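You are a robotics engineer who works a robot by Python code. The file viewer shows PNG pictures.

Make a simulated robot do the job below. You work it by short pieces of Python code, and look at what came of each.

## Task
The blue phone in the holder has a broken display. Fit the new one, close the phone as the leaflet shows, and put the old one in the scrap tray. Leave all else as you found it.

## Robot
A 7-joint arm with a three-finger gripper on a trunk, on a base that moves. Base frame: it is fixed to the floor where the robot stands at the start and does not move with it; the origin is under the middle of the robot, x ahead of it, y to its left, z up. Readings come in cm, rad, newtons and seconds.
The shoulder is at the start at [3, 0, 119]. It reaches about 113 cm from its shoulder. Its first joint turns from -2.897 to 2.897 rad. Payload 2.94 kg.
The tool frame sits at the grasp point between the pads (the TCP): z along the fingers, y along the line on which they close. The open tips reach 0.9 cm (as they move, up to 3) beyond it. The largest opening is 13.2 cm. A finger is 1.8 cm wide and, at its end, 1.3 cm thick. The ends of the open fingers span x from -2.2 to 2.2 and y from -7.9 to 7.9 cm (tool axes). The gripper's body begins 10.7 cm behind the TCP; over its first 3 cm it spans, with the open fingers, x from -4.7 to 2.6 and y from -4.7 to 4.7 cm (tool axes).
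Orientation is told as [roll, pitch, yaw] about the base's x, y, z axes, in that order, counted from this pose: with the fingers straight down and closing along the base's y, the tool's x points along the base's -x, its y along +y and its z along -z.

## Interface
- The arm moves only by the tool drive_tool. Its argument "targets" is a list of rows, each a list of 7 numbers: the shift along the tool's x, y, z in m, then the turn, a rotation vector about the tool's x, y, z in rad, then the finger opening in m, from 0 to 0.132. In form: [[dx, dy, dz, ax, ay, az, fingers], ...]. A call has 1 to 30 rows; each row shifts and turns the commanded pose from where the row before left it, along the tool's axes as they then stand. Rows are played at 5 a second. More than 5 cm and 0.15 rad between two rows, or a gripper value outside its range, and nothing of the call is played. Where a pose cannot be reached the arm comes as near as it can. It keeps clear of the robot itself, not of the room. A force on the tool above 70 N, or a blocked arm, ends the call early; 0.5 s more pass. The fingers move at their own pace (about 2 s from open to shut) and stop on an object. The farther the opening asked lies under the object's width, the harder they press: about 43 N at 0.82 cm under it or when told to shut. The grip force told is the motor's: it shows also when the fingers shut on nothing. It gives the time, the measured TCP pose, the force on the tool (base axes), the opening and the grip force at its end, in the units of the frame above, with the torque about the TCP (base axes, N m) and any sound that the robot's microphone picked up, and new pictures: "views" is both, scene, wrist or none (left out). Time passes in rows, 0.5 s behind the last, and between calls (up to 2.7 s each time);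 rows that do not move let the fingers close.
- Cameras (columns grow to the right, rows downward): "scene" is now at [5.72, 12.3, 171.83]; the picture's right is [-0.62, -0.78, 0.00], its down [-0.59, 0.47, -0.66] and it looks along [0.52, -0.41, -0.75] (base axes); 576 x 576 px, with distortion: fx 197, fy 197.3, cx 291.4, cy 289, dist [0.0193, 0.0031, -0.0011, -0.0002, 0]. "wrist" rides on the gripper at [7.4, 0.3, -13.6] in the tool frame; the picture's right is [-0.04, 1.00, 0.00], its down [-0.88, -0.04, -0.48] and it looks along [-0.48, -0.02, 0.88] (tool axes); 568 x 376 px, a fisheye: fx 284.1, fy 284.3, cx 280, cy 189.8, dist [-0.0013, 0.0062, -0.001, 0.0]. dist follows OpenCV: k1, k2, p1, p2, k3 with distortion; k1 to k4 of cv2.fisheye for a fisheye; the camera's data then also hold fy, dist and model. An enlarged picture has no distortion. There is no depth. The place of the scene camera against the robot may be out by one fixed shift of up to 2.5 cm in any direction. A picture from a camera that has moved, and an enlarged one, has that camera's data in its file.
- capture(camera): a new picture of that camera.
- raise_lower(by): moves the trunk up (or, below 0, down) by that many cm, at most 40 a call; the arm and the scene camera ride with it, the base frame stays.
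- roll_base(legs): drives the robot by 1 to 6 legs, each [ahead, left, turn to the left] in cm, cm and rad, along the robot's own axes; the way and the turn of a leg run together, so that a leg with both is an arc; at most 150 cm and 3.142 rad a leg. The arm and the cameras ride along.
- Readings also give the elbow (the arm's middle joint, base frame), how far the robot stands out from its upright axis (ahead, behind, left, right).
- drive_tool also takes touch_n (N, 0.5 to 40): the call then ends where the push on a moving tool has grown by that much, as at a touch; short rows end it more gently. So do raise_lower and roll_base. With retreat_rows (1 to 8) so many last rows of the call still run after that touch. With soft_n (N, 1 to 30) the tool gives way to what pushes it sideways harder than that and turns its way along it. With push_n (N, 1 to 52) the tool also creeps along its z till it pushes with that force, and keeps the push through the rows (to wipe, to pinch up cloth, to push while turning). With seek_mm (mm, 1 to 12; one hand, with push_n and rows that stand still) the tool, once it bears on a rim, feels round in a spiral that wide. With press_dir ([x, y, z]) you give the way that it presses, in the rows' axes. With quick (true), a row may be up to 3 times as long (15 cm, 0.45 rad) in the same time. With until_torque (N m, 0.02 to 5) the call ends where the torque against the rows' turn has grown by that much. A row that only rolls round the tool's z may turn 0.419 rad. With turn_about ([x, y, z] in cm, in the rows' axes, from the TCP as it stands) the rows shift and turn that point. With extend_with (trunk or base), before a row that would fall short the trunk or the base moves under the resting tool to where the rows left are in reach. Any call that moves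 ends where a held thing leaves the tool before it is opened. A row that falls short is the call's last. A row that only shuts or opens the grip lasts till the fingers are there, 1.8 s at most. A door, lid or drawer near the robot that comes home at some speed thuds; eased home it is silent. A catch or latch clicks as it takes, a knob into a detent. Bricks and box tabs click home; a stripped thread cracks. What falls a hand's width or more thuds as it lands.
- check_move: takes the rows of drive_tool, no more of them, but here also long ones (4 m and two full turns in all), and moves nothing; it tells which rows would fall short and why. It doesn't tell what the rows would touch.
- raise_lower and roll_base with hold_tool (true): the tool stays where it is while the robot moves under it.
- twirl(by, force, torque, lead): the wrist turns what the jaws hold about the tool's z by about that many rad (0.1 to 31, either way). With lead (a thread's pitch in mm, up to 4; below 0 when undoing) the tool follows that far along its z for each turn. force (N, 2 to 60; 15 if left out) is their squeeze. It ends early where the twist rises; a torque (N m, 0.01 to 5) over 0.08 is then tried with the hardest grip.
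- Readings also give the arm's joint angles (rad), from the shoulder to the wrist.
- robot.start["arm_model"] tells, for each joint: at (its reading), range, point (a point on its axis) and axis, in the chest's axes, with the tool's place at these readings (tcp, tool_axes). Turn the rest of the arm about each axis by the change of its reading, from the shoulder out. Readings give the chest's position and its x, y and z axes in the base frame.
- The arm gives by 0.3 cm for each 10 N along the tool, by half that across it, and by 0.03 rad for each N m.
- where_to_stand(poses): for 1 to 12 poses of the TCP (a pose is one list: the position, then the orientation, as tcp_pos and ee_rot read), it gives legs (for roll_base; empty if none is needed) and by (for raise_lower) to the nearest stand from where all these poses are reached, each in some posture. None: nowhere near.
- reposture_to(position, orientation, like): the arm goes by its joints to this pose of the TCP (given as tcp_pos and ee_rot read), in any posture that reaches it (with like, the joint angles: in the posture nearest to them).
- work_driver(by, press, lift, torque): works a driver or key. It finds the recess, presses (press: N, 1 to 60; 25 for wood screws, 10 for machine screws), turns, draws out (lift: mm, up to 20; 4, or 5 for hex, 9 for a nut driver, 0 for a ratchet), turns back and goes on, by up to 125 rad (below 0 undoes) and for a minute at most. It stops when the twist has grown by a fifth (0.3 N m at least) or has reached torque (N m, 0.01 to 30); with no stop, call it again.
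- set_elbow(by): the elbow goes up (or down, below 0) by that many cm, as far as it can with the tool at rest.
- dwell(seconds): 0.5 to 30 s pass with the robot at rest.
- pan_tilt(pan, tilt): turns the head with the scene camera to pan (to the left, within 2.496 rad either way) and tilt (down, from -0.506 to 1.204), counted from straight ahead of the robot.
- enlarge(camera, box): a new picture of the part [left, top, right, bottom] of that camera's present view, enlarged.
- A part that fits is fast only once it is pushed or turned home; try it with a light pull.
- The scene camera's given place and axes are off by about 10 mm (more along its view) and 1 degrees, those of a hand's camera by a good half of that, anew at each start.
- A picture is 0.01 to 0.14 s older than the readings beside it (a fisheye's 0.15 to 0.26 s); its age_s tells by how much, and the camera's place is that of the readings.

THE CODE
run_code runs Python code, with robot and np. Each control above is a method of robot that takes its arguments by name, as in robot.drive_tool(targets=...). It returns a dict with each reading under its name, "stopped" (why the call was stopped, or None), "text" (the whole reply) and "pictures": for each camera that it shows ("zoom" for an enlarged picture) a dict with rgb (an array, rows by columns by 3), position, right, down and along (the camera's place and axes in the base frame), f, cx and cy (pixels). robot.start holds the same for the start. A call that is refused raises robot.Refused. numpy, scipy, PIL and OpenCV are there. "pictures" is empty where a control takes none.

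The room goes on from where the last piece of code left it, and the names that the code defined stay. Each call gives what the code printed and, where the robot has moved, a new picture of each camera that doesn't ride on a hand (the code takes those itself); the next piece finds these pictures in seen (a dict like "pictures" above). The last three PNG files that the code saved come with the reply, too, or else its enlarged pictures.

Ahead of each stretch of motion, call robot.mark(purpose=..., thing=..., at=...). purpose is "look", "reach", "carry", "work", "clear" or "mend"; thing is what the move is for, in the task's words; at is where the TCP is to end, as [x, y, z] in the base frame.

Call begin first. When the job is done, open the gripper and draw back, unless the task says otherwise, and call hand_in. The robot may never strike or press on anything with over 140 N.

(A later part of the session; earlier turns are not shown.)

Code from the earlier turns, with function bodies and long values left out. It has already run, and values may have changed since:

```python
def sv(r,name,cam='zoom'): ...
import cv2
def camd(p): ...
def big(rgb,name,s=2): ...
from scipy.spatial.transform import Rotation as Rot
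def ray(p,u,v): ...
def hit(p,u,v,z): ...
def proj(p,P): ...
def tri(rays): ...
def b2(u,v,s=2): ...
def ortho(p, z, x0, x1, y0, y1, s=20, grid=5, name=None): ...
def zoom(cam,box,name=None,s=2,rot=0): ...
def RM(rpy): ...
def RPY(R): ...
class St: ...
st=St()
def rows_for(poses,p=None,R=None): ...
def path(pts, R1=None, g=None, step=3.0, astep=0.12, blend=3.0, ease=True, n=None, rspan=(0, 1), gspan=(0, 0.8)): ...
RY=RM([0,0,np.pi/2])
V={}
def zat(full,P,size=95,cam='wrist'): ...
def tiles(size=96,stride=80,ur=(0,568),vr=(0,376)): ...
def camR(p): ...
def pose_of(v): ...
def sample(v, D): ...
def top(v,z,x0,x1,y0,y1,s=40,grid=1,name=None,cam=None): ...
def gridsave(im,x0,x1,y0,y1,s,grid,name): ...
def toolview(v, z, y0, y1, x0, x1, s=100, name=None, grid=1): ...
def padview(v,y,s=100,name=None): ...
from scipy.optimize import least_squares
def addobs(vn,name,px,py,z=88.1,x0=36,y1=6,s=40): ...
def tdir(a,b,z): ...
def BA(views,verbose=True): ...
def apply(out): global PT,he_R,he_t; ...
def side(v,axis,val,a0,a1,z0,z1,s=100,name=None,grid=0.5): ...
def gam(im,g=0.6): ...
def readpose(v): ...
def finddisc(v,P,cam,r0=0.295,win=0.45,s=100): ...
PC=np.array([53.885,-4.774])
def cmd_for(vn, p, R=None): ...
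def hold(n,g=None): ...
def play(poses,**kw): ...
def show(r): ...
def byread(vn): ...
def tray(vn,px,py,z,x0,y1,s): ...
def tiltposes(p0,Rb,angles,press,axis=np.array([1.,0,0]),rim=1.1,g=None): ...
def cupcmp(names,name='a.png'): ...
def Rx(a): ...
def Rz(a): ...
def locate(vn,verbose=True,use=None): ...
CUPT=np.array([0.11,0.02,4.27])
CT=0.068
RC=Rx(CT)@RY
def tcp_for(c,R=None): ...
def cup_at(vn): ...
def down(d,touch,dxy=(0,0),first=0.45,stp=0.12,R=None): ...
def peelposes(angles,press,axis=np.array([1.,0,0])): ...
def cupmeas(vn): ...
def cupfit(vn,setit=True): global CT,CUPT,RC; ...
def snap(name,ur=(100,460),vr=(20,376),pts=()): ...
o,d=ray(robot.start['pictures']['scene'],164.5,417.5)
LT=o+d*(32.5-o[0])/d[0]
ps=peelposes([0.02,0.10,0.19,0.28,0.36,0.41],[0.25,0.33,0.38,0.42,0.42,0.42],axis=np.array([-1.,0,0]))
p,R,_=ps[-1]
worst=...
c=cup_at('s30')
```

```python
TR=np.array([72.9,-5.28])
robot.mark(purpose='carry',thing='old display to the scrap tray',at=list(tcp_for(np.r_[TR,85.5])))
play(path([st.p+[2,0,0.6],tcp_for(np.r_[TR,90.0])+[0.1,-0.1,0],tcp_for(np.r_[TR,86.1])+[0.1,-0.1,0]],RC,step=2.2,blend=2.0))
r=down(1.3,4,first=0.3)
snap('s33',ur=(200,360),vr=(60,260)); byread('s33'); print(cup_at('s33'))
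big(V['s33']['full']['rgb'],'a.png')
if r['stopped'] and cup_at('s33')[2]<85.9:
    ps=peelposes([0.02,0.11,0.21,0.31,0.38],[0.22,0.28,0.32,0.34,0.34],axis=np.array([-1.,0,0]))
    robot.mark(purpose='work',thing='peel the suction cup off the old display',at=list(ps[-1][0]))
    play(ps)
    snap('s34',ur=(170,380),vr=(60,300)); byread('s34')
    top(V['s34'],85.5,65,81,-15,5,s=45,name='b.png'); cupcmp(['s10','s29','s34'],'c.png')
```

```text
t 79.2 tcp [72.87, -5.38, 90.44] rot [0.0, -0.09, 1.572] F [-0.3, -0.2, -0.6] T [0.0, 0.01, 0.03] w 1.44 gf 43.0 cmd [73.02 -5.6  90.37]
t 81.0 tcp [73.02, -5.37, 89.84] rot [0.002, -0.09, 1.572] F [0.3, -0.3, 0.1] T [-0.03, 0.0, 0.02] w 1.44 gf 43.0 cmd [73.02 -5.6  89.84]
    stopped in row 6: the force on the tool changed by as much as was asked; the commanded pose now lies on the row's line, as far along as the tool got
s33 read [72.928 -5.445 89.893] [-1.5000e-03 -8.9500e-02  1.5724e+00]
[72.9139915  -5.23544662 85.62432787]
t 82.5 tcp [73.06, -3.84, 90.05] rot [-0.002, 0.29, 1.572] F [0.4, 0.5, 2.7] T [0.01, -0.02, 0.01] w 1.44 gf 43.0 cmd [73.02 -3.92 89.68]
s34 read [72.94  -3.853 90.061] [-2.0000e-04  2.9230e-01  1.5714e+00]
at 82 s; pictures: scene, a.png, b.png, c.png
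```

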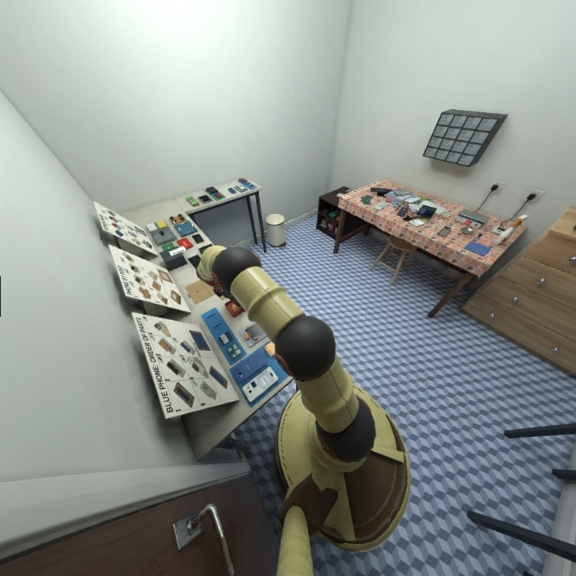

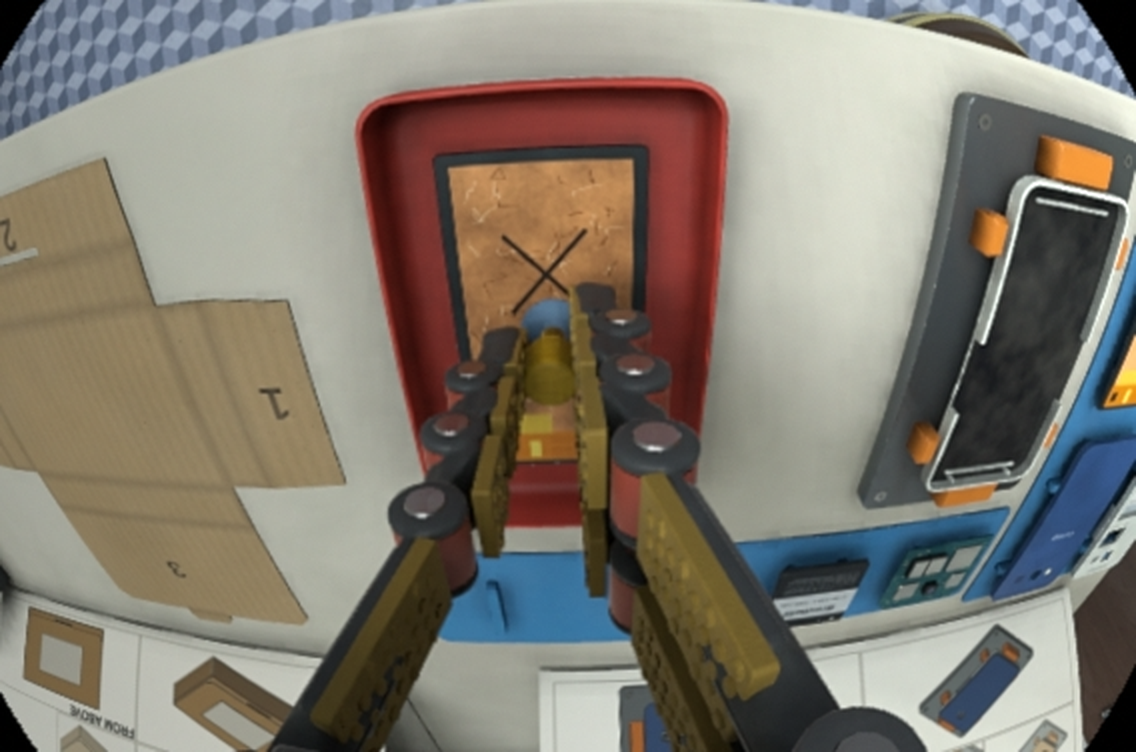

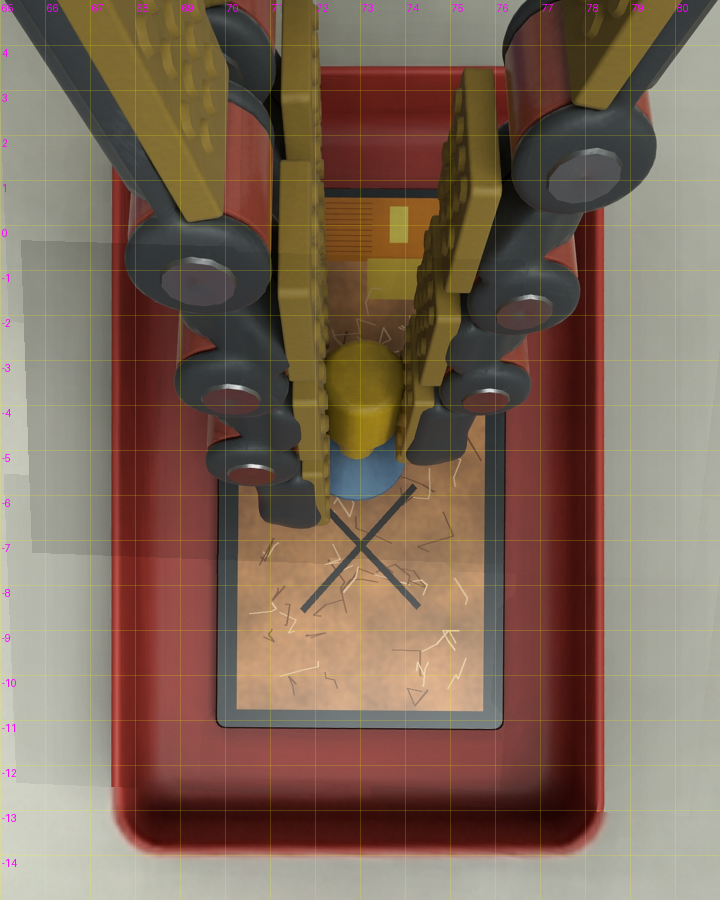

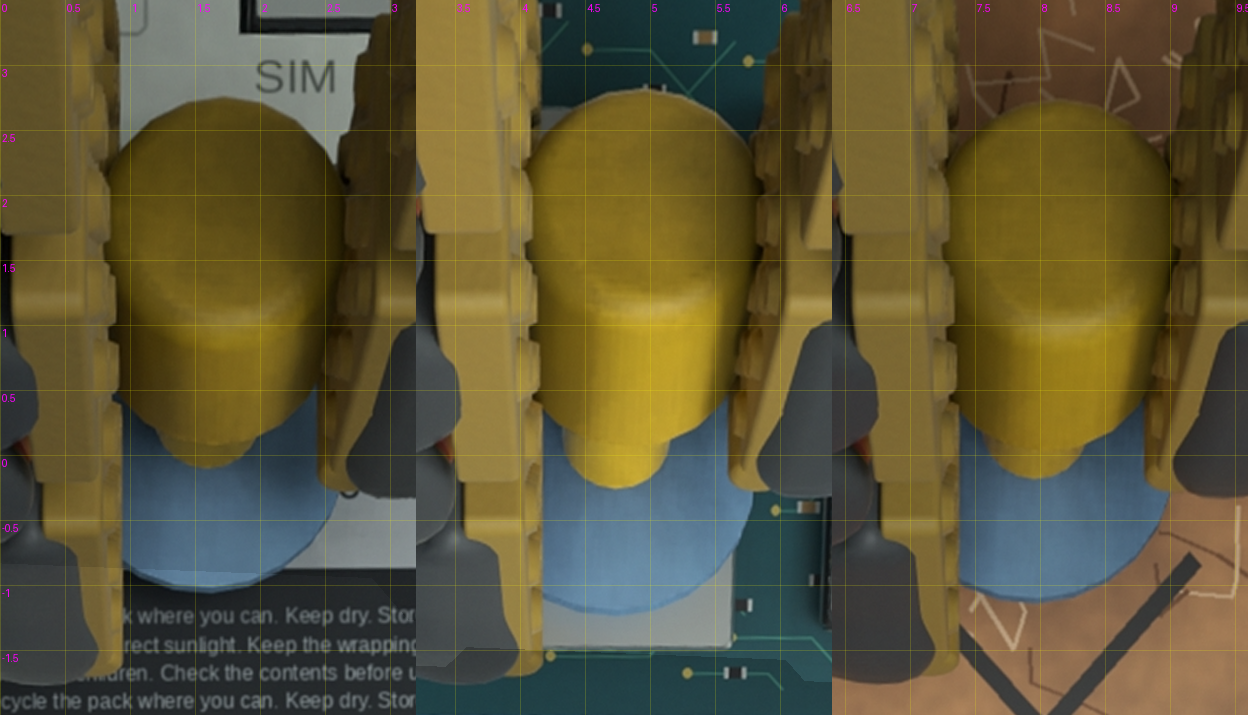

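```python
robot.mark(purpose='clear',thing='old display',at=list(st.p+[0,0,2.8]))
play(path([st.p+[0,0,2.8]],Rx(-0.2)@RY,n=3,rspan=(0.4,1)))
snap('s35',ur=(200,360),vr=(90,260)); byread('s35')
top(V['s35'],85.6,65,81,-15,5,s=30,name='b.png'); cupcmp(['s10','s34','s35'],'c.png')
top(V['s32'],86.17,37,47,-14,1,s=60,name='a.png');
```

```text
t 84.2 tcp [72.82, -3.74, 92.59] rot [0.003, 0.2, 1.574] F [0.5, -0.6, -0.3] T [-0.01, -0.02, 0.03] w 1.44 gf 43.0 cmd [73.02 -3.92 92.48]
s35 read [72.707 -3.727 92.734] [0.0021 0.1986 1.5741]
at 84 s; pictures: scene, b.png, c.png, a.png
```

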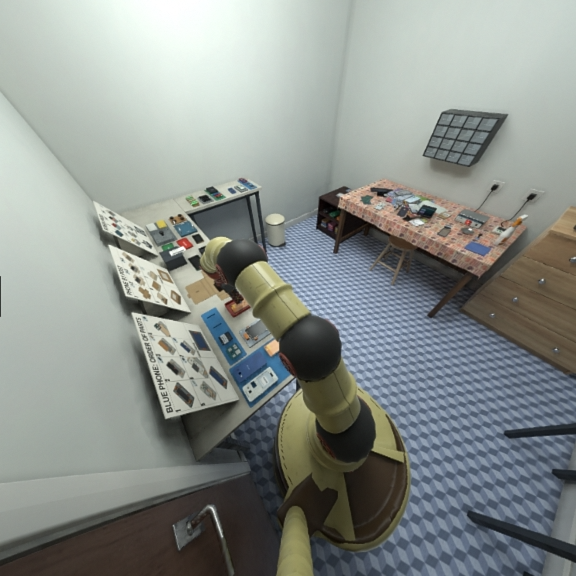

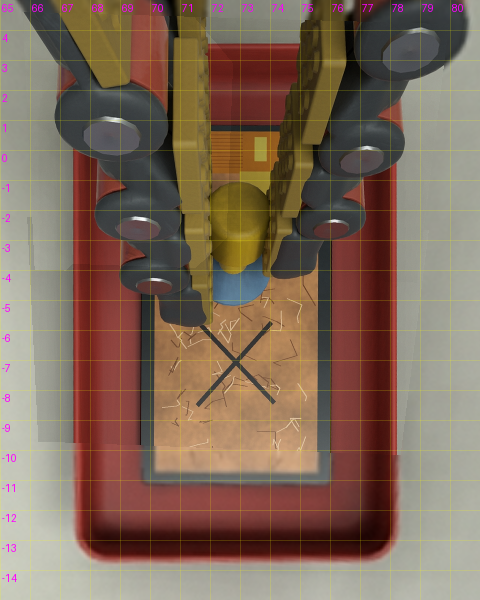

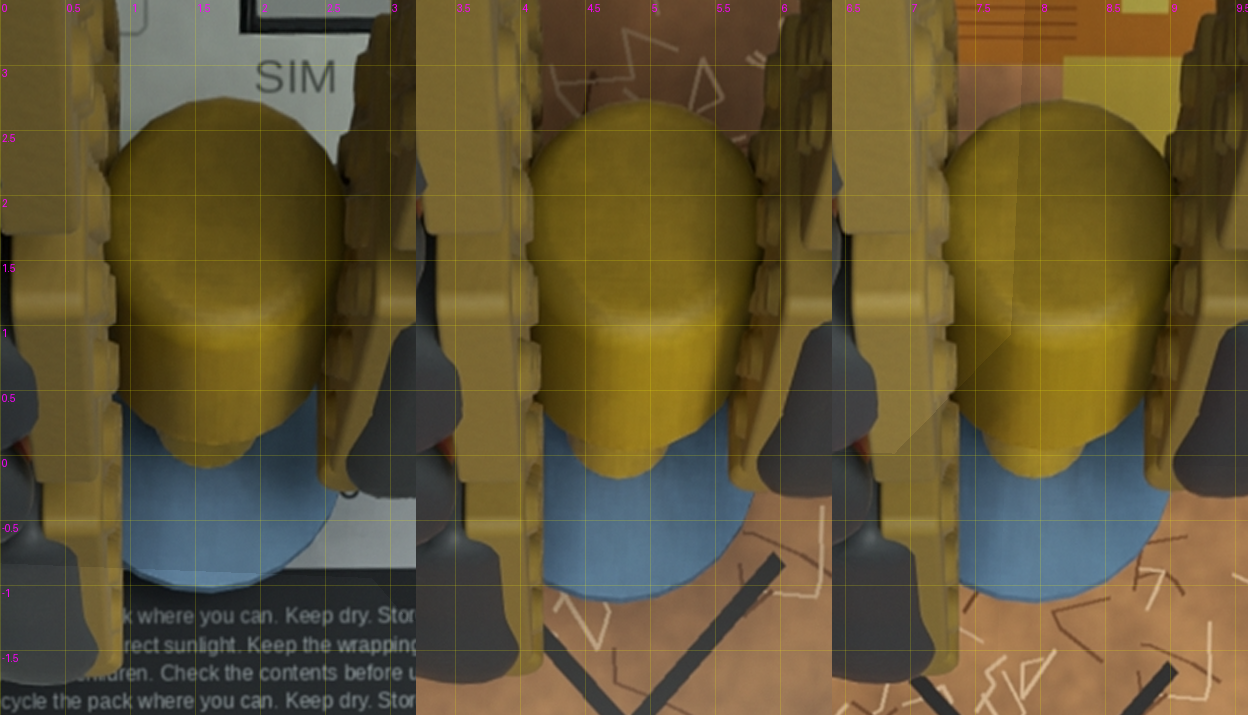

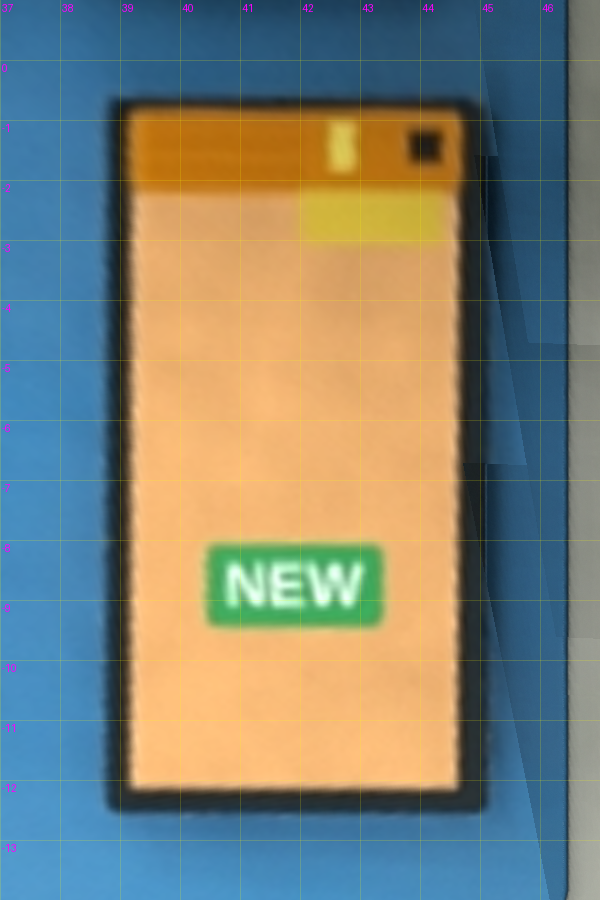

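```python
def setcup(phi,b):
    global CT,RC,CUPT
    CT=phi; RC=Rx(CT)@RY; CUPT=np.array([-b,0.02,4.27])
setcup(0.03,-0.06)
ND=np.array([41.87,-6.57])
robot.mark(purpose='reach',thing='new display, with the suction cup',at=list(tcp_for(np.r_[ND,86.17])))
play(path([st.p+[-2,-0.3,1.8],tcp_for(np.r_[ND,90.0])+[0.1,-0.1,0],tcp_for(np.r_[ND,86.8])+[0.1,-0.1,0]],RC,step=3.0,blend=2.0,rspan=(0,0.7)))
r=down(1.25,7,first=0.3)
snap('s36',ur=(150,380),vr=(20,300)); locate('s36'); print(cup_at('s36'))
top(V['s36'],86.17,36,52,-15,3,s=60,name='a.png');
```

```text
t 88.1 tcp [41.83, -6.82, 91.18] rot [0.003, -0.029, 1.57] F [-0.5, -0.8, 0.8] T [0.01, -0.01, -0.01] w 1.44 gf 42.6 cmd [41.99 -6.74 91.07]
t 90.4 tcp [41.92, -6.78, 90.45] rot [0.001, -0.029, 1.57] F [1.7, -1.4, 1.4] T [-0.06, -0.05, -0.02] w 1.44 gf 42.9 cmd [41.99 -6.74 90.45]
    stopped in row 9: the force on the tool changed by as much as was asked; the commanded pose now lies on the row's line, as far along as the tool got
s36 [0.42, 0.49, 0.7, 0.7] ('sTR', 'sBL', 'sBR') cost 0.7 tool [41.89  -6.737 90.49 ] [ 1.3000e-03 -2.7100e-02  1.5699e+00] | read [41.9  -6.75 90.45] | cmd [41.99 -6.74 90.45] [ 0.     -0.03    1.5708]
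[41.86489544 -6.68124559 86.22041367]
at 90 s; pictures: scene, a.png
```

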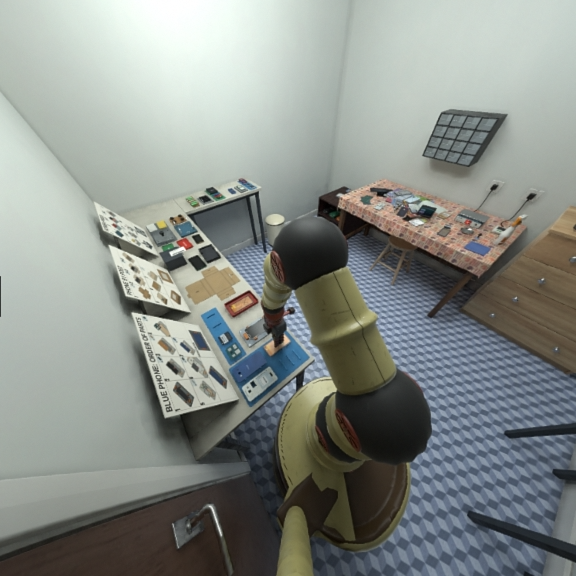

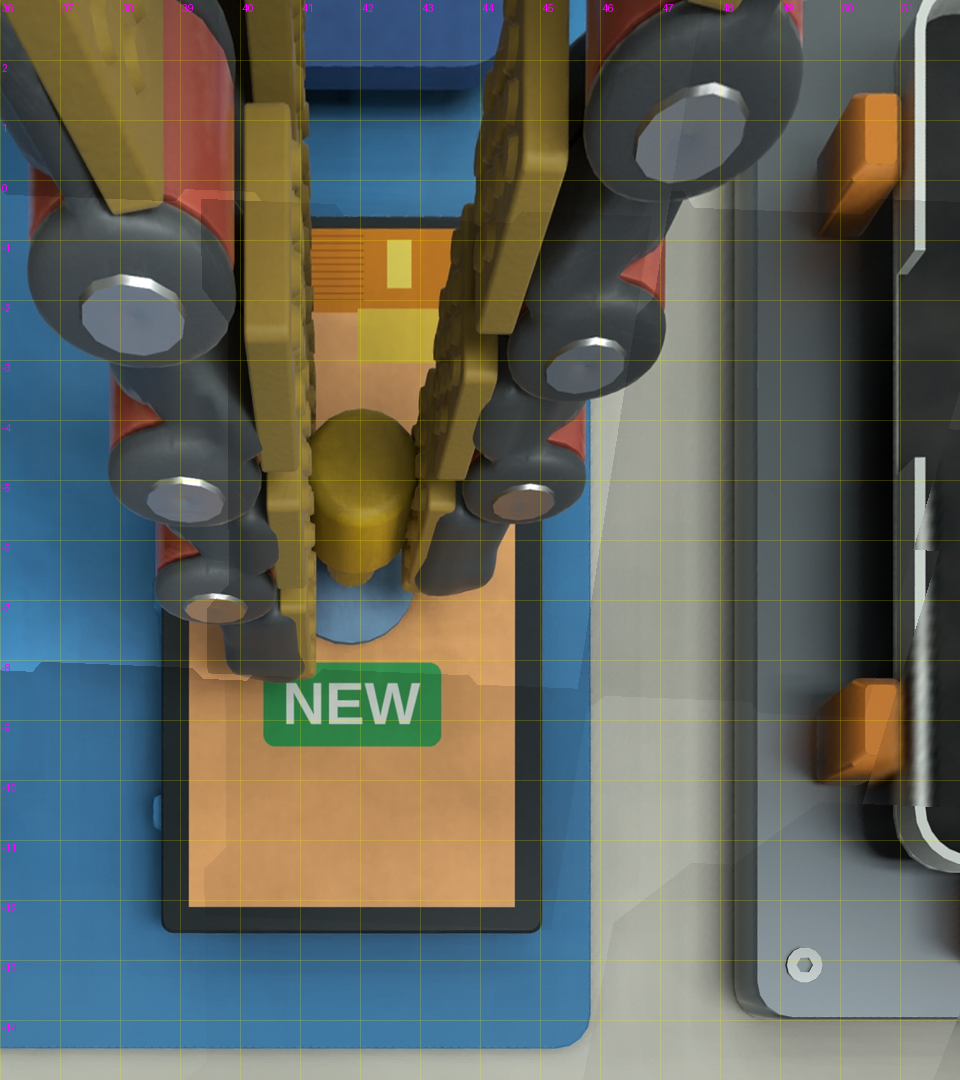

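```python
def patch(v,pose,f,h,s=100):
    c,Rc=pose_of(v); n=int(round(h*s)); a=np.arange(-n,n+1)/s
    X,Y=np.meshgrid(f[0]+a,f[1]-a); P=np.stack([X,Y,np.full_like(X,f[2])],-1)@pose[1].T+pose[0]
    return sample(v,(P-c)@Rc)
def track(vn,feats,guess,h=0.3,win=0.35,thr=0.8,verbose=True,sig=(0.3,0.3,0.1,0.01,0.01,0.05)):
    # feats: list of (ref view, ref pose, point in part axes)
    v=V[vn]; c,Rc=pose_of(v); pose=guess
    refs=[patch(V[rv],rp,f,h) for rv,rp,f in feats]
    for it in range(2):
        D=[];scs=[]
        for (rv,rp,f),ref in zip(feats,refs):
            im=patch(v,pose,f,h+win); sc=cv2.matchTemplate(im,ref,cv2.TM_CCOEFF_NORMED)
            j,i=np.unravel_index(np.argmax(sc[1:-1,1:-1]),(sc.shape[0]-2,sc.shape[1]-2)); j+=1;i+=1
            di=0.5*(sc[j,i-1]-sc[j,i+1])/(sc[j,i-1]-2*sc[j,i]+sc[j,i+1]-1e-9); dj=0.5*(sc[j-1,i]-sc[j+1,i])/(sc[j-1,i]-2*sc[j,i]+sc[j+1,i]-1e-9)
            m=(sc.shape[0]-1)/2; q=np.array(f)+[(i+di-m)/100,-(j+dj-m)/100,0]; scs.append(round(float(sc[j,i]),2))
            if sc[j,i]>thr: d=pose[1]@q+pose[0]-c; D.append((np.array(f),d/np.linalg.norm(d)))
        def mk(e): return guess[0]+e[:3],Rot.from_rotvec(e[3:]).as_matrix()@guess[1]
        def res(e):
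            p,R=mk(e); r=[e/np.array(sig)]
            for f,d in D: q=R@f+p-c; r.append((q/np.linalg.norm(q)-d)/0.0004)
            return np.concatenate(r)
        s=least_squares(res,np.zeros(6),loss='soft_l1',f_scale=2); pose=mk(s.x)
    if verbose: print(vn,'part',pose[0].round(3),Rot.from_matrix(pose[1]).as_rotvec().round(4),'cost %.1f'%s.cost,scs)
    return pose
def carried(pose,v0,v1):
    p0,Ra=V[v0]['tool']; p1,Rb=V[v1]['tool']; M=Rb@Ra.T
    return p1+M@(pose[0]-p0),M@pose[1]
I3=np.eye(3)
NDP=(np.array([41.86,-6.57,86.17]),I3)
NDF=[('s36',NDP,f) for f in ([-2.717,-5.54,0],[2.717,-5.54,0],[0.79,5.5,0],[0.3,4.45,0],[-1.3,-2.7,0],[1.3,-2.7,0])]
robot.mark(purpose='carry',thing='new display into the phone',at=list(tcp_for([53.885,-4.885,87.2])))
play(path([st.p+[0,0,3.3],tcp_for([53.885,-4.885,89.5])+[0.1,-0.08,0],tcp_for([53.885,-4.885,87.95])+[0.1,-0.08,0]],RC,step=1.8,blend=1.3))
snap('s37',ur=(170,380),vr=(20,280)); locate('s37')
P=track('s37',NDF,carried(NDP,'s36','s37'))
top(V['s37'],87.5,48,60,-13,4,s=65,name='a.png'); zoom('scene',[236,304,284,352],'b.png');
```

```text
t 93.0 tcp [53.8, -4.85, 92.08] rot [-0.002, -0.028, 1.573] F [-0.5, -0.3, 0.0] T [0.03, 0.0, 0.03] w 1.44 gf 43.0 cmd [54.   -5.03 92.22]
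s37 [0.35, 0.15, 0.67, 0.78] ('sBL', 'sBR') cost 1.4 tool [53.821 -4.858 92.214] [-0.0042 -0.028   1.5714] | read [53.77 -4.84 92.18] | cmd [54.   -5.03 92.22] [ 0.     -0.03    1.5708]
s37 part [53.817 -4.685 87.886] [ 0.0022 -0.0045  0.0013] cost 0.1 [1.0, 1.0, 1.0, 0.99, 1.0, 1.0]
12.03 times;;
at 93 s; pictures: scene, a.png, b.png
```

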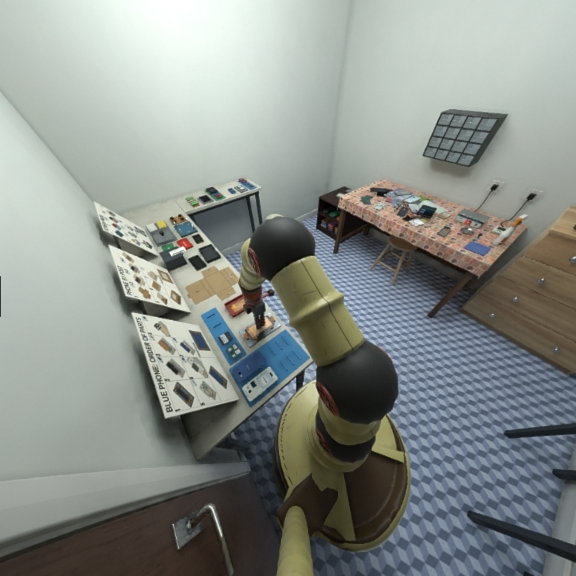

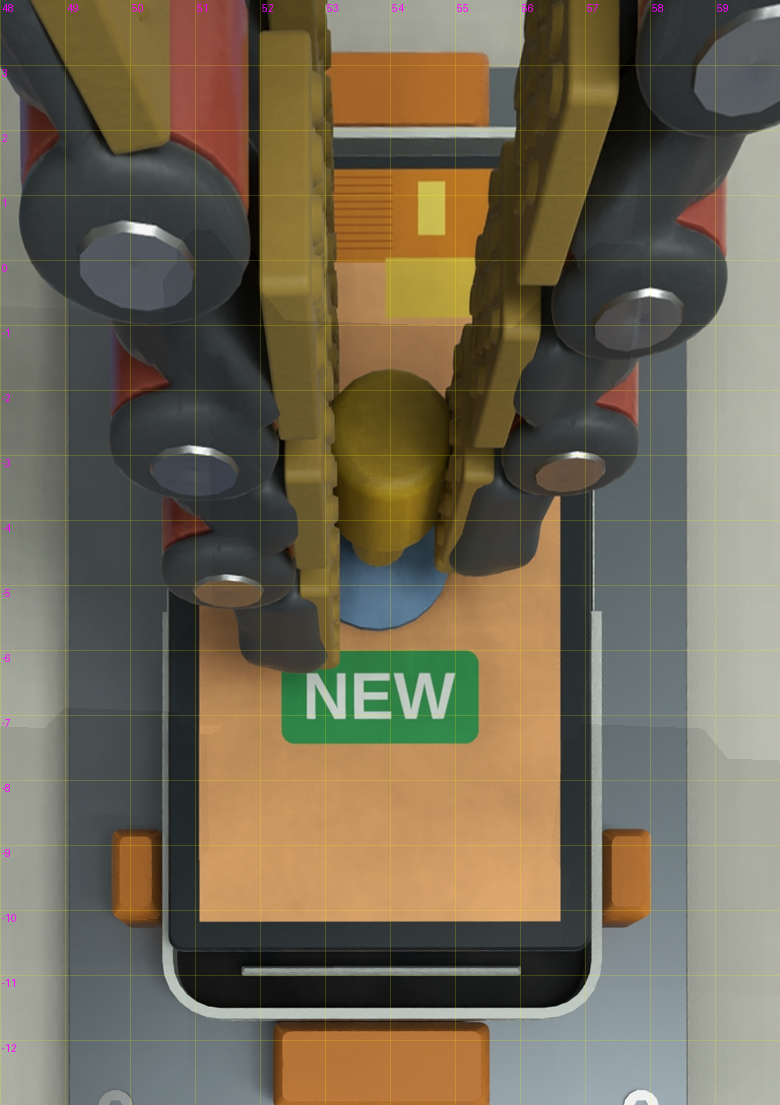

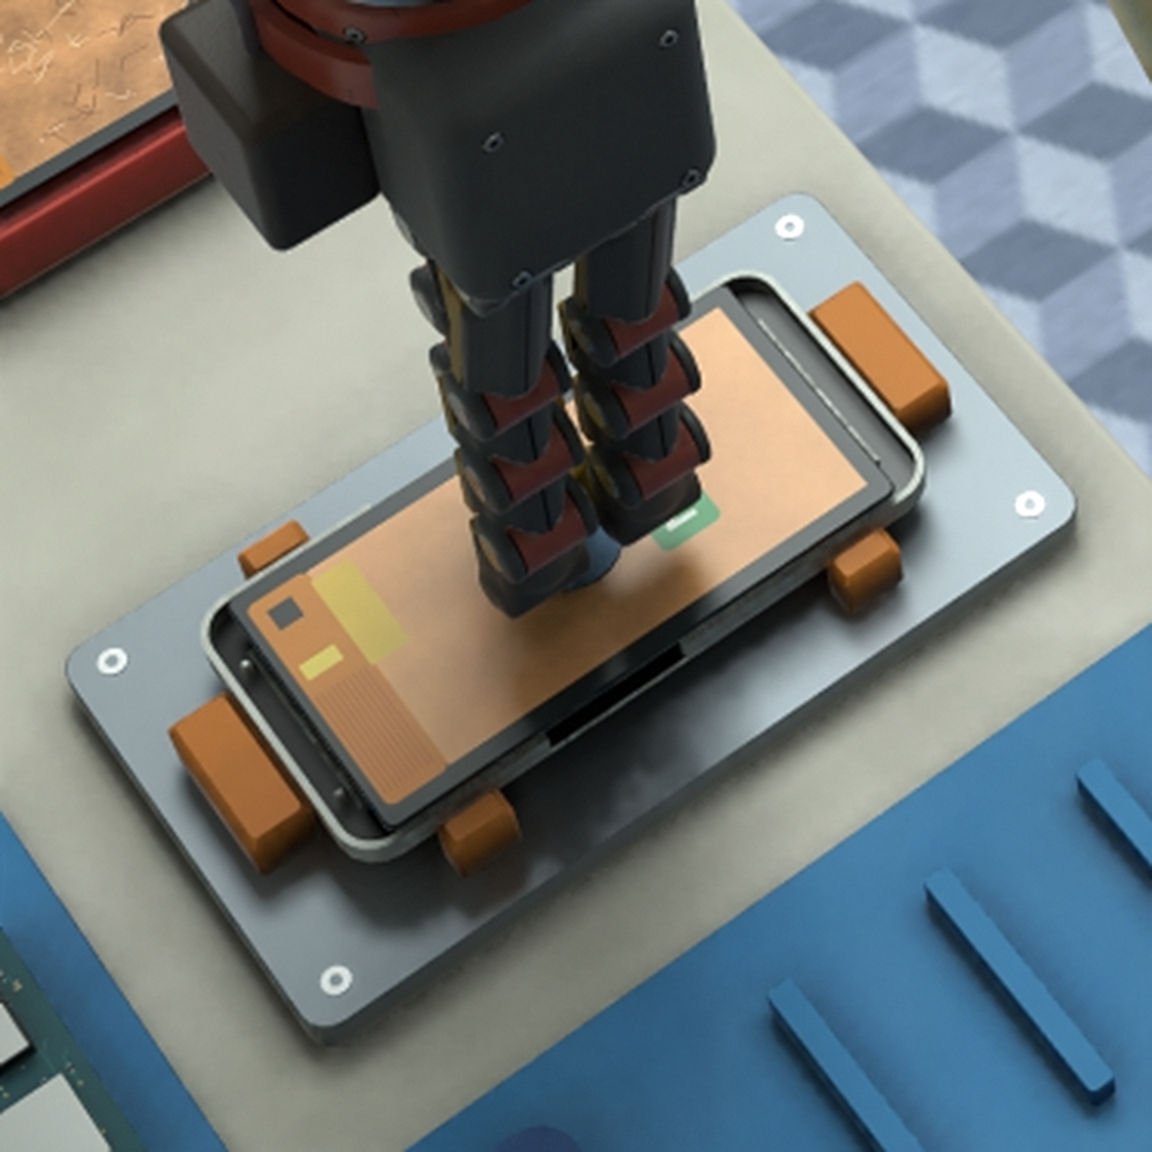

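```python
q=st.p+[0.04,-0.08,-0.12]
r=play([(q,st.R,0),(q+[0,0,-0.15],st.R,0),(q+[0,0,-0.3],st.R,0)],touch_n=2.5)
snap('s38',ur=(170,380),vr=(20,280)); locate('s38')
P=track('s38',NDF,carried(NDP,'s36','s38'))
```

```text
t 94.0 tcp [53.97, -4.96, 91.58] rot [-0.002, -0.028, 1.571] F [0.4, 0.7, -0.4] T [-0.01, -0.01, -0.01] w 1.44 gf 43.3 cmd [54.04 -5.11 91.8 ]
s38 [0.2, 0.17, 0.65, 0.76] ('sBL', 'sBR') cost 0.9 tool [53.889 -4.99  91.71 ] [-0.0041 -0.0278  1.5706] | read [53.92 -4.98 91.59] | cmd [54.04 -5.11 91.8 ] [ 0.     -0.03    1.5708]
s38 part [53.884 -4.818 87.382] [ 0.0022 -0.0045  0.0004] cost 0.1 [1.0, 1.0, 1.0, 0.99, 1.0, 1.0]
at 94 s; pictures: scene, 712_zoom.png, 713_zoom.png, 714_zoom.png
```

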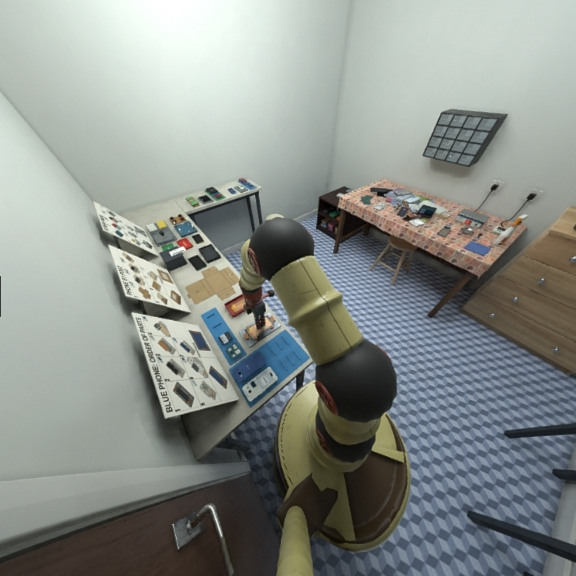

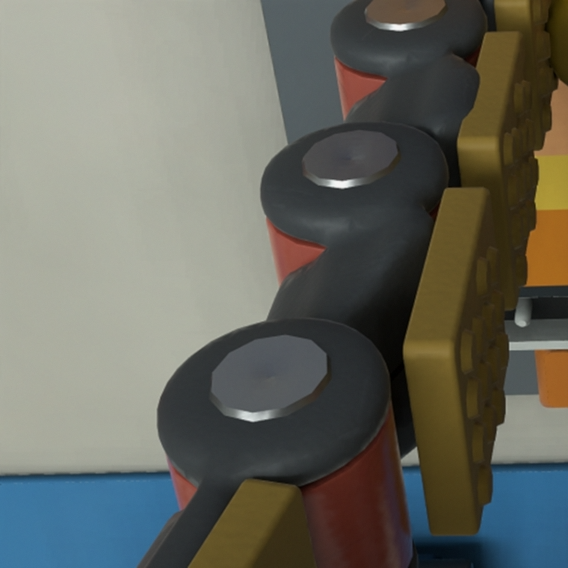

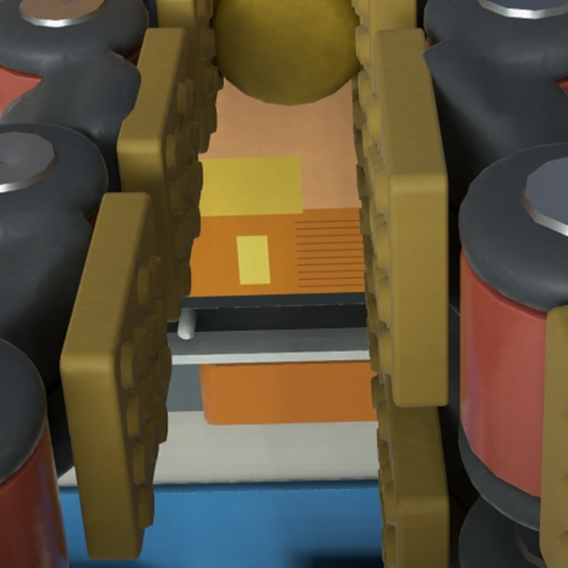

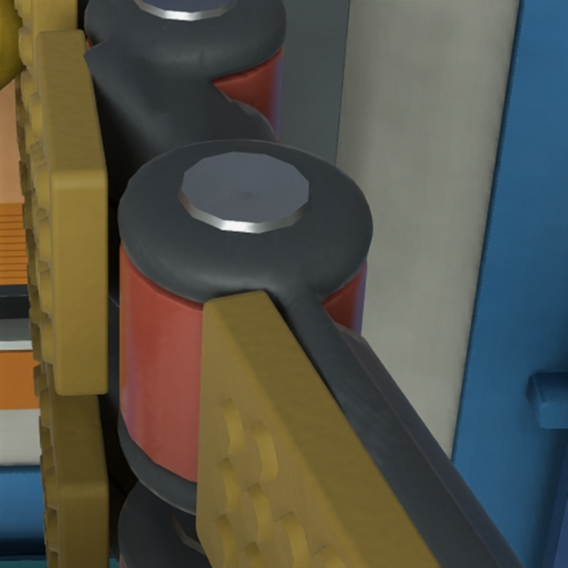

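```python
r=down(0.85,6,dxy=(0,0.01),first=0.12,stp=0.1)
snap('s39',ur=(170,380),vr=(20,280)); locate('s39'); print(cup_at('s39'))
P=track('s39',NDF,carried(NDP,'s36','s39'))
top(V['s39'],87.17,49,59,-13,3,s=65,name='a.png');
```

```text
t 96.0 tcp [53.87, -5.02, 91.45] rot [0.0, -0.028, 1.571] F [-0.3, -0.5, -0.3] T [0.0, -0.02, -0.01] w 1.44 gf 42.8 cmd [54.04 -5.1  91.45]
    stopped in row 7: the force on the tool changed by as much as was asked; the commanded pose now lies on the row's line, as far along as the tool got
s39 [0.19, 0.18, 0.67, 0.79] ('sBL', 'sBR') cost 0.2 tool [53.851 -4.959 91.483] [-0.0025 -0.0278  1.5708] | read [53.82 -5.   91.51] | cmd [54.04 -5.1  91.45] [ 0.     -0.03    1.5708]
[53.84132942 -4.90025077 87.21274514]
s39 part [53.84  -4.787 87.151] [ 0.0005 -0.0021  0.0011] cost 0.1 [1.0, 1.0, 1.0, 0.99, 1.0, 1.0]
at 96 s; pictures: scene, a.png
```

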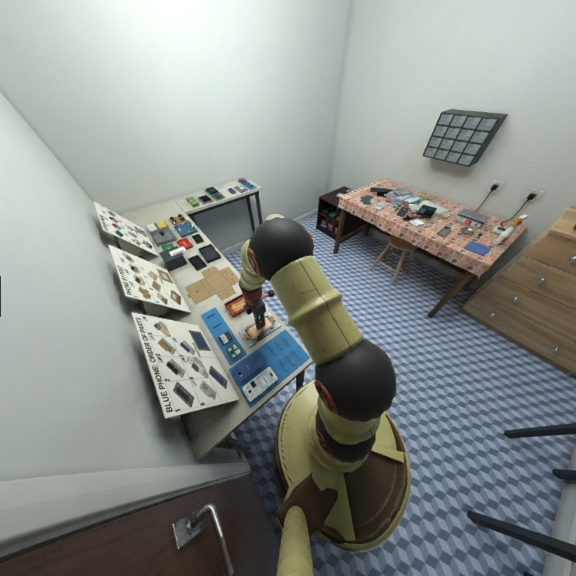

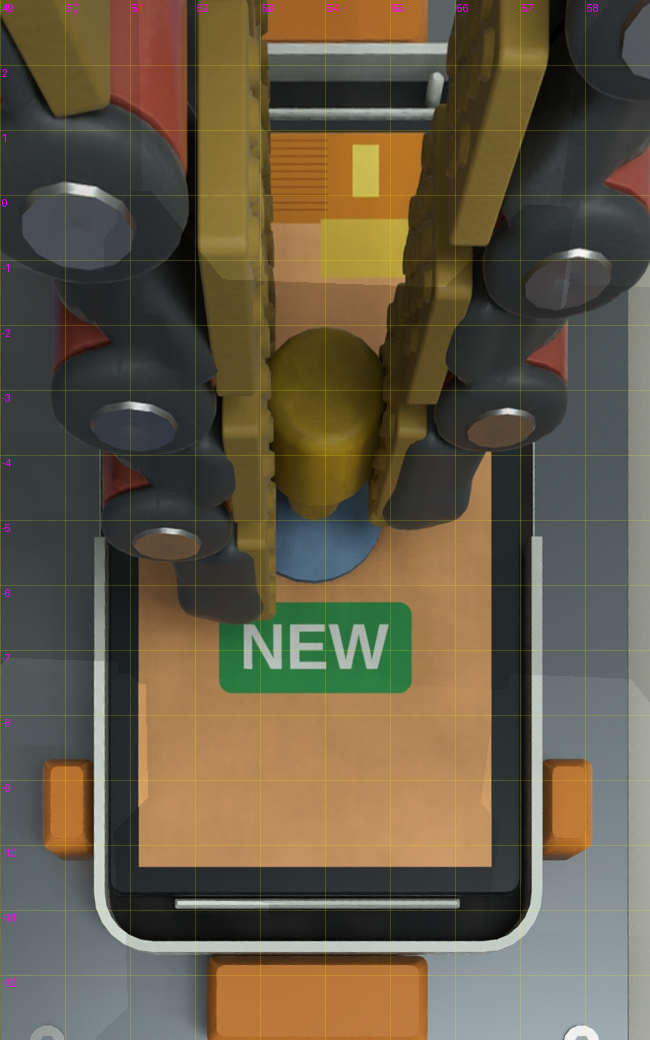

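```python
NDS=P
ps=peelposes([0.02,0.11,0.21,0.31,0.39],[0.28,0.34,0.37,0.37,0.37],axis=np.array([-1.,0,0]))
robot.mark(purpose='work',thing='peel the suction cup off the new display',at=list(ps[-1][0]))
play(ps)
snap('s40',ur=(170,380),vr=(20,330)); locate('s40')
P=track('s40',NDF,NDS,thr=0.7)
top(V['s40'],87.17,49,59,-13,3,s=65,name='a.png'); cupcmp(['s10','s39','s40'],'c.png')
```

```text
t 97.3 tcp [54.06, -3.25, 91.43] rot [0.001, 0.374, 1.571] F [-1.6, -1.9, 9.5] T [-0.18, 0.05, 0.02] w 1.44 gf 42.9 cmd [54.04 -3.39 91.2 ]
s40 [0.14, 0.3, 0.77, 0.78] ('sBL', 'sBR') cost 3.5 tool [53.963 -3.292 91.236] [0.0016 0.3715 1.5722] | read [54.05 -3.27 91.46] | cmd [54.04 -3.39 91.2 ] [-0.      0.36    1.5708]
s40 part [53.903 -4.799 86.928] [-0.0254 -0.0029  0.0028] cost 4.8 [1.0, 0.97, 0.99, 0.99, 1.0, 1.0]
at 97 s; pictures: scene, a.png, c.png
```

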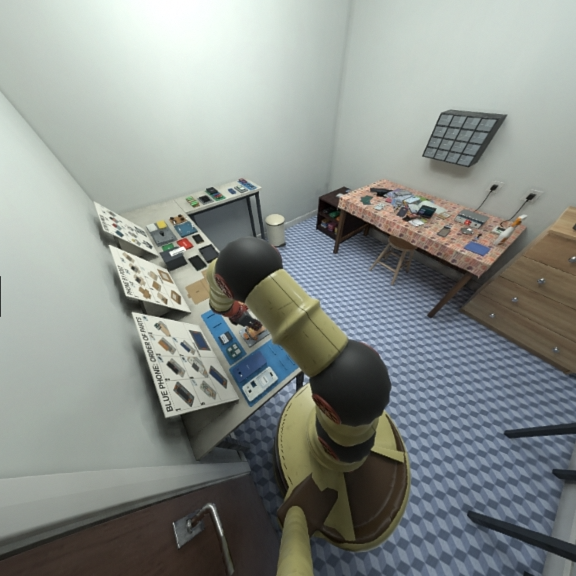

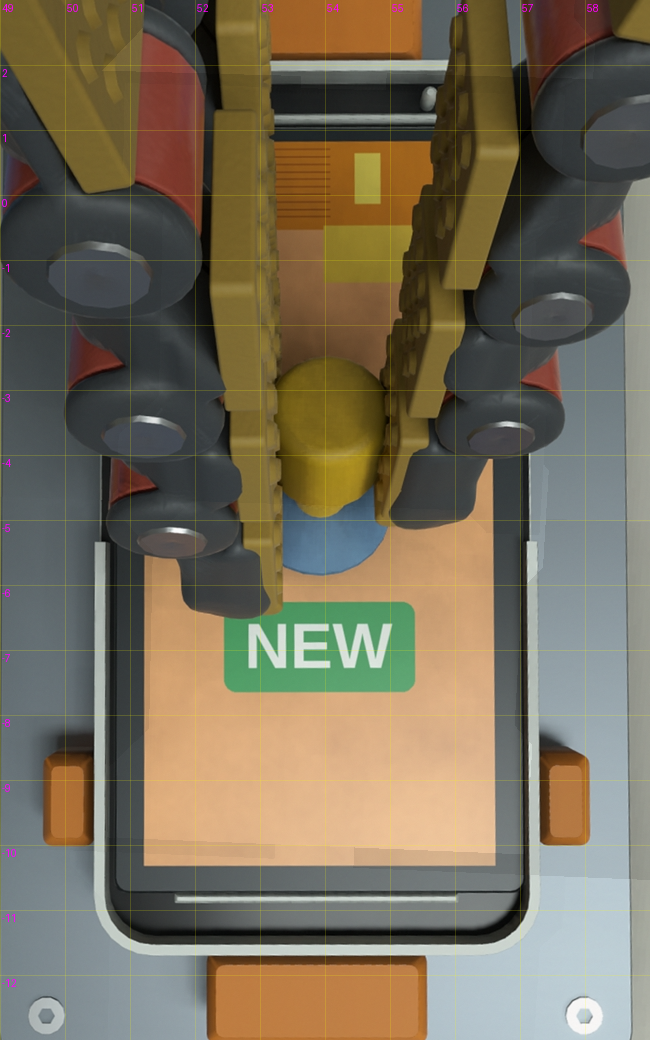

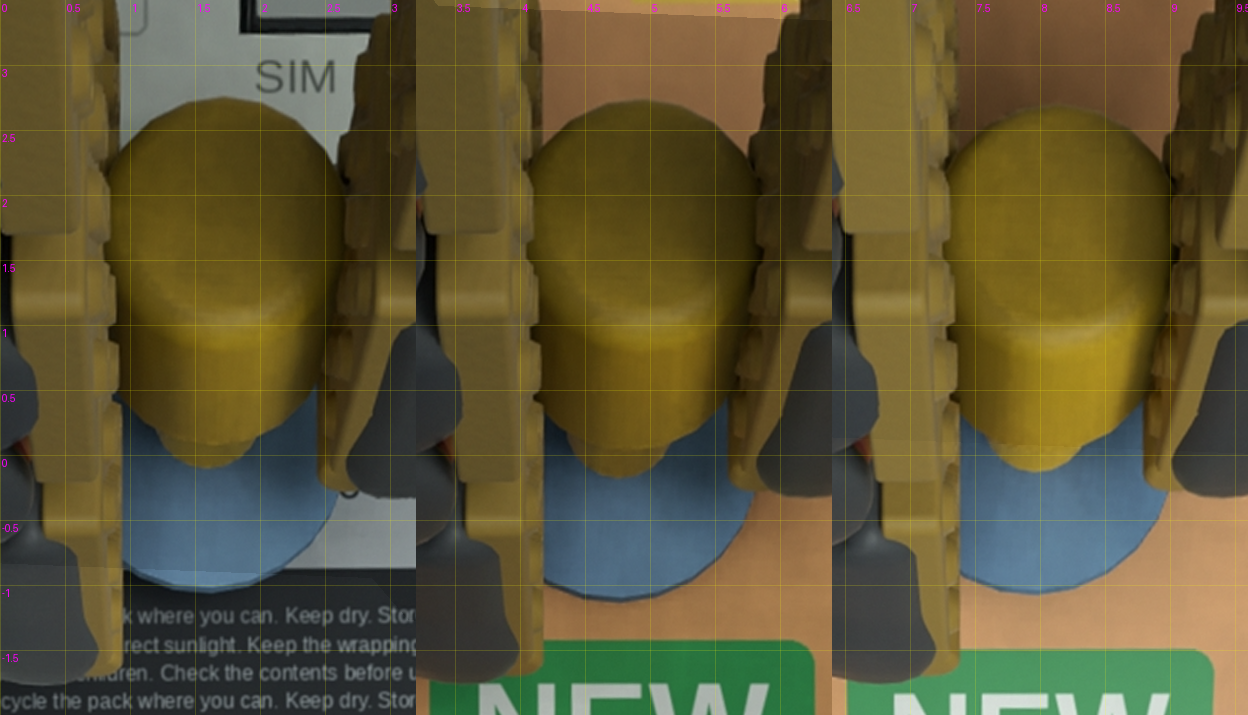

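```python
snap('s41',ur=(170,380),vr=(20,330)); locate('s41')
P=track('s41',NDF,NDS,thr=0.7)
top(V['s41'],87.17,49,59,-13,3,s=65,name='a.png'); 
for k in ('s40','s41'): print([ (round(t['f']),t['age_s'],tuple(t['position'])) for t in V[k]['T']][:4], V[k]['full']['position'])
```

```text
s41 [0.14, 0.32, 0.77, 0.78] ('sBL', 'sBR') cost 3.5 tool [53.963 -3.293 91.235] [0.0016 0.3715 1.5722] | read [54.05 -3.27 91.46] | cmd [54.04 -3.39 91.2 ] [-0.      0.36    1.5708]
s41 part [53.903 -4.799 86.928] [-0.0258 -0.0048  0.0027] cost 4.9 [0.99, 1.0, 0.99, 0.99, 1.0, 1.0]
[(1243, 0.189, (np.float64(53.78), np.float64(-5.27), np.float64(106.82))), (1341, 0.189, (np.float64(53.78), np.float64(-5.27), np.float64(106.82))), (1264, 0.189, (np.float64(53.78), np.float64(-5.27), np.float64(106.82))), (1508, 0.189, (np.float64(53.78), np.float64(-5.27), np.float64(106.82)))] [ 53.78  -5.27 106.82]
[(1243, 0.189, (np.float64(53.78), np.float64(-5.27), np.float64(106.82))), (1341, 0.189, (np.float64(53.78), np.float64(-5.27), np.float64(106.82))), (1264, 0.189, (np.float64(53.78), np.float64(-5.27), np.float64(106.82))), (1508, 0.189, (np.float64(53.78), np.float64(-5.27), np.float64(106.82)))] [ 53.78  -5.27 106.82]
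at 97 s; pictures: a.png
```

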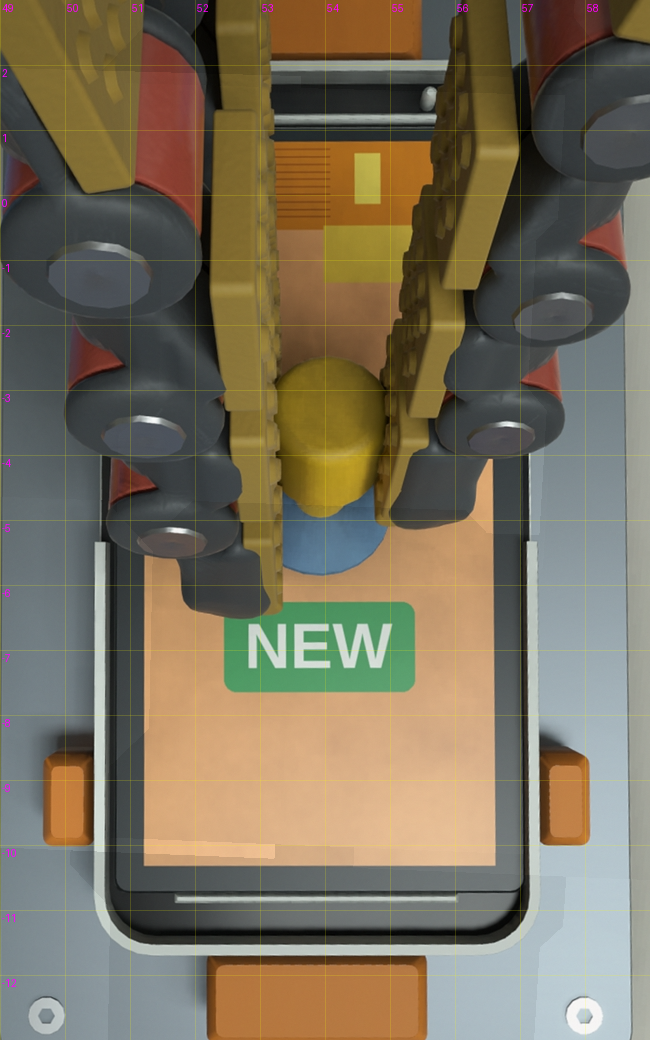

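```python
setcup(-0.01,0.017)
BDM=np.array([50.1,9.62])
robot.mark(purpose='reach',thing='board, with the suction cup',at=list(tcp_for(np.r_[BDM,86.2])))
ps=path([st.p+[0,0,3.3],tcp_for(np.r_[BDM,89.6])+[0.1,-0.1,0],tcp_for(np.r_[BDM,87.1])+[0.1,-0.1,0]],RC,step=2.0,blend=1.8,rspan=(0.08,0.8))
play(ps[:3])
snap('s42',ur=(170,380),vr=(20,330)); locate('s42')
P=track('s42',NDF,NDS,thr=0.7)
top(V['s42'],87.17,49,59,-13,3,s=50,name='a.png')
if P[0][2]<87.4 and np.linalg.norm(P[0]-NDS[0])>1e-4:
    play(ps[3:])
    snap('s43',ur=(130,380),vr=(60,300)); locate('s43'); print(cup_at('s43')); cupfit('s43',False)
    top(V['s43'],86.2,45,59,3,17,s=60,name='b.png')
```

```text
t 98.8 tcp [53.83, -2.36, 94.37] rot [0.003, 0.304, 1.573] F [0.5, 0.1, -0.2] T [-0.02, 0.01, -0.02] w 1.44 gf 42.8 cmd [53.78 -2.51 94.33]
s42 [0.3, 0.21, 0.78, 0.76] ('sBL', 'sBR') cost 0.7 tool [53.831 -2.309 94.347] [0.0029 0.3035 1.5738] | read [53.75 -2.38 94.38] | cmd [53.78 -2.51 94.33] [0.     0.304  1.5708]
s42 part [53.885 -4.745 87.169] [ 0.0019 -0.0012  0.0018] cost 0.1 [1.0, 1.0, 1.0, 0.69, 1.0, 1.0]
t 101.1 tcp [50.06, 9.49, 91.37] rot [0.002, 0.013, 1.572] F [0.0, -0.4, 0.4] T [-0.01, -0.03, -0.01] w 1.44 gf 42.9 cmd [50.22  9.55 91.37]
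s43 [0.64, 0.66, -0.0, -0.0] ('sTL', 'sTR') cost 2.9 tool [50.059  9.537 91.294] [1.4000e-03 1.4200e-02 1.5708e+00] | read [49.97  9.56 91.42] | cmd [50.22  9.55 91.37] [0.     0.01   1.5708]
[50.03329816  9.49360926 87.02418301]
s43 cup tilt -0.017 foot offset 0.037
at 101 s; pictures: scene, a.png, b.png
```

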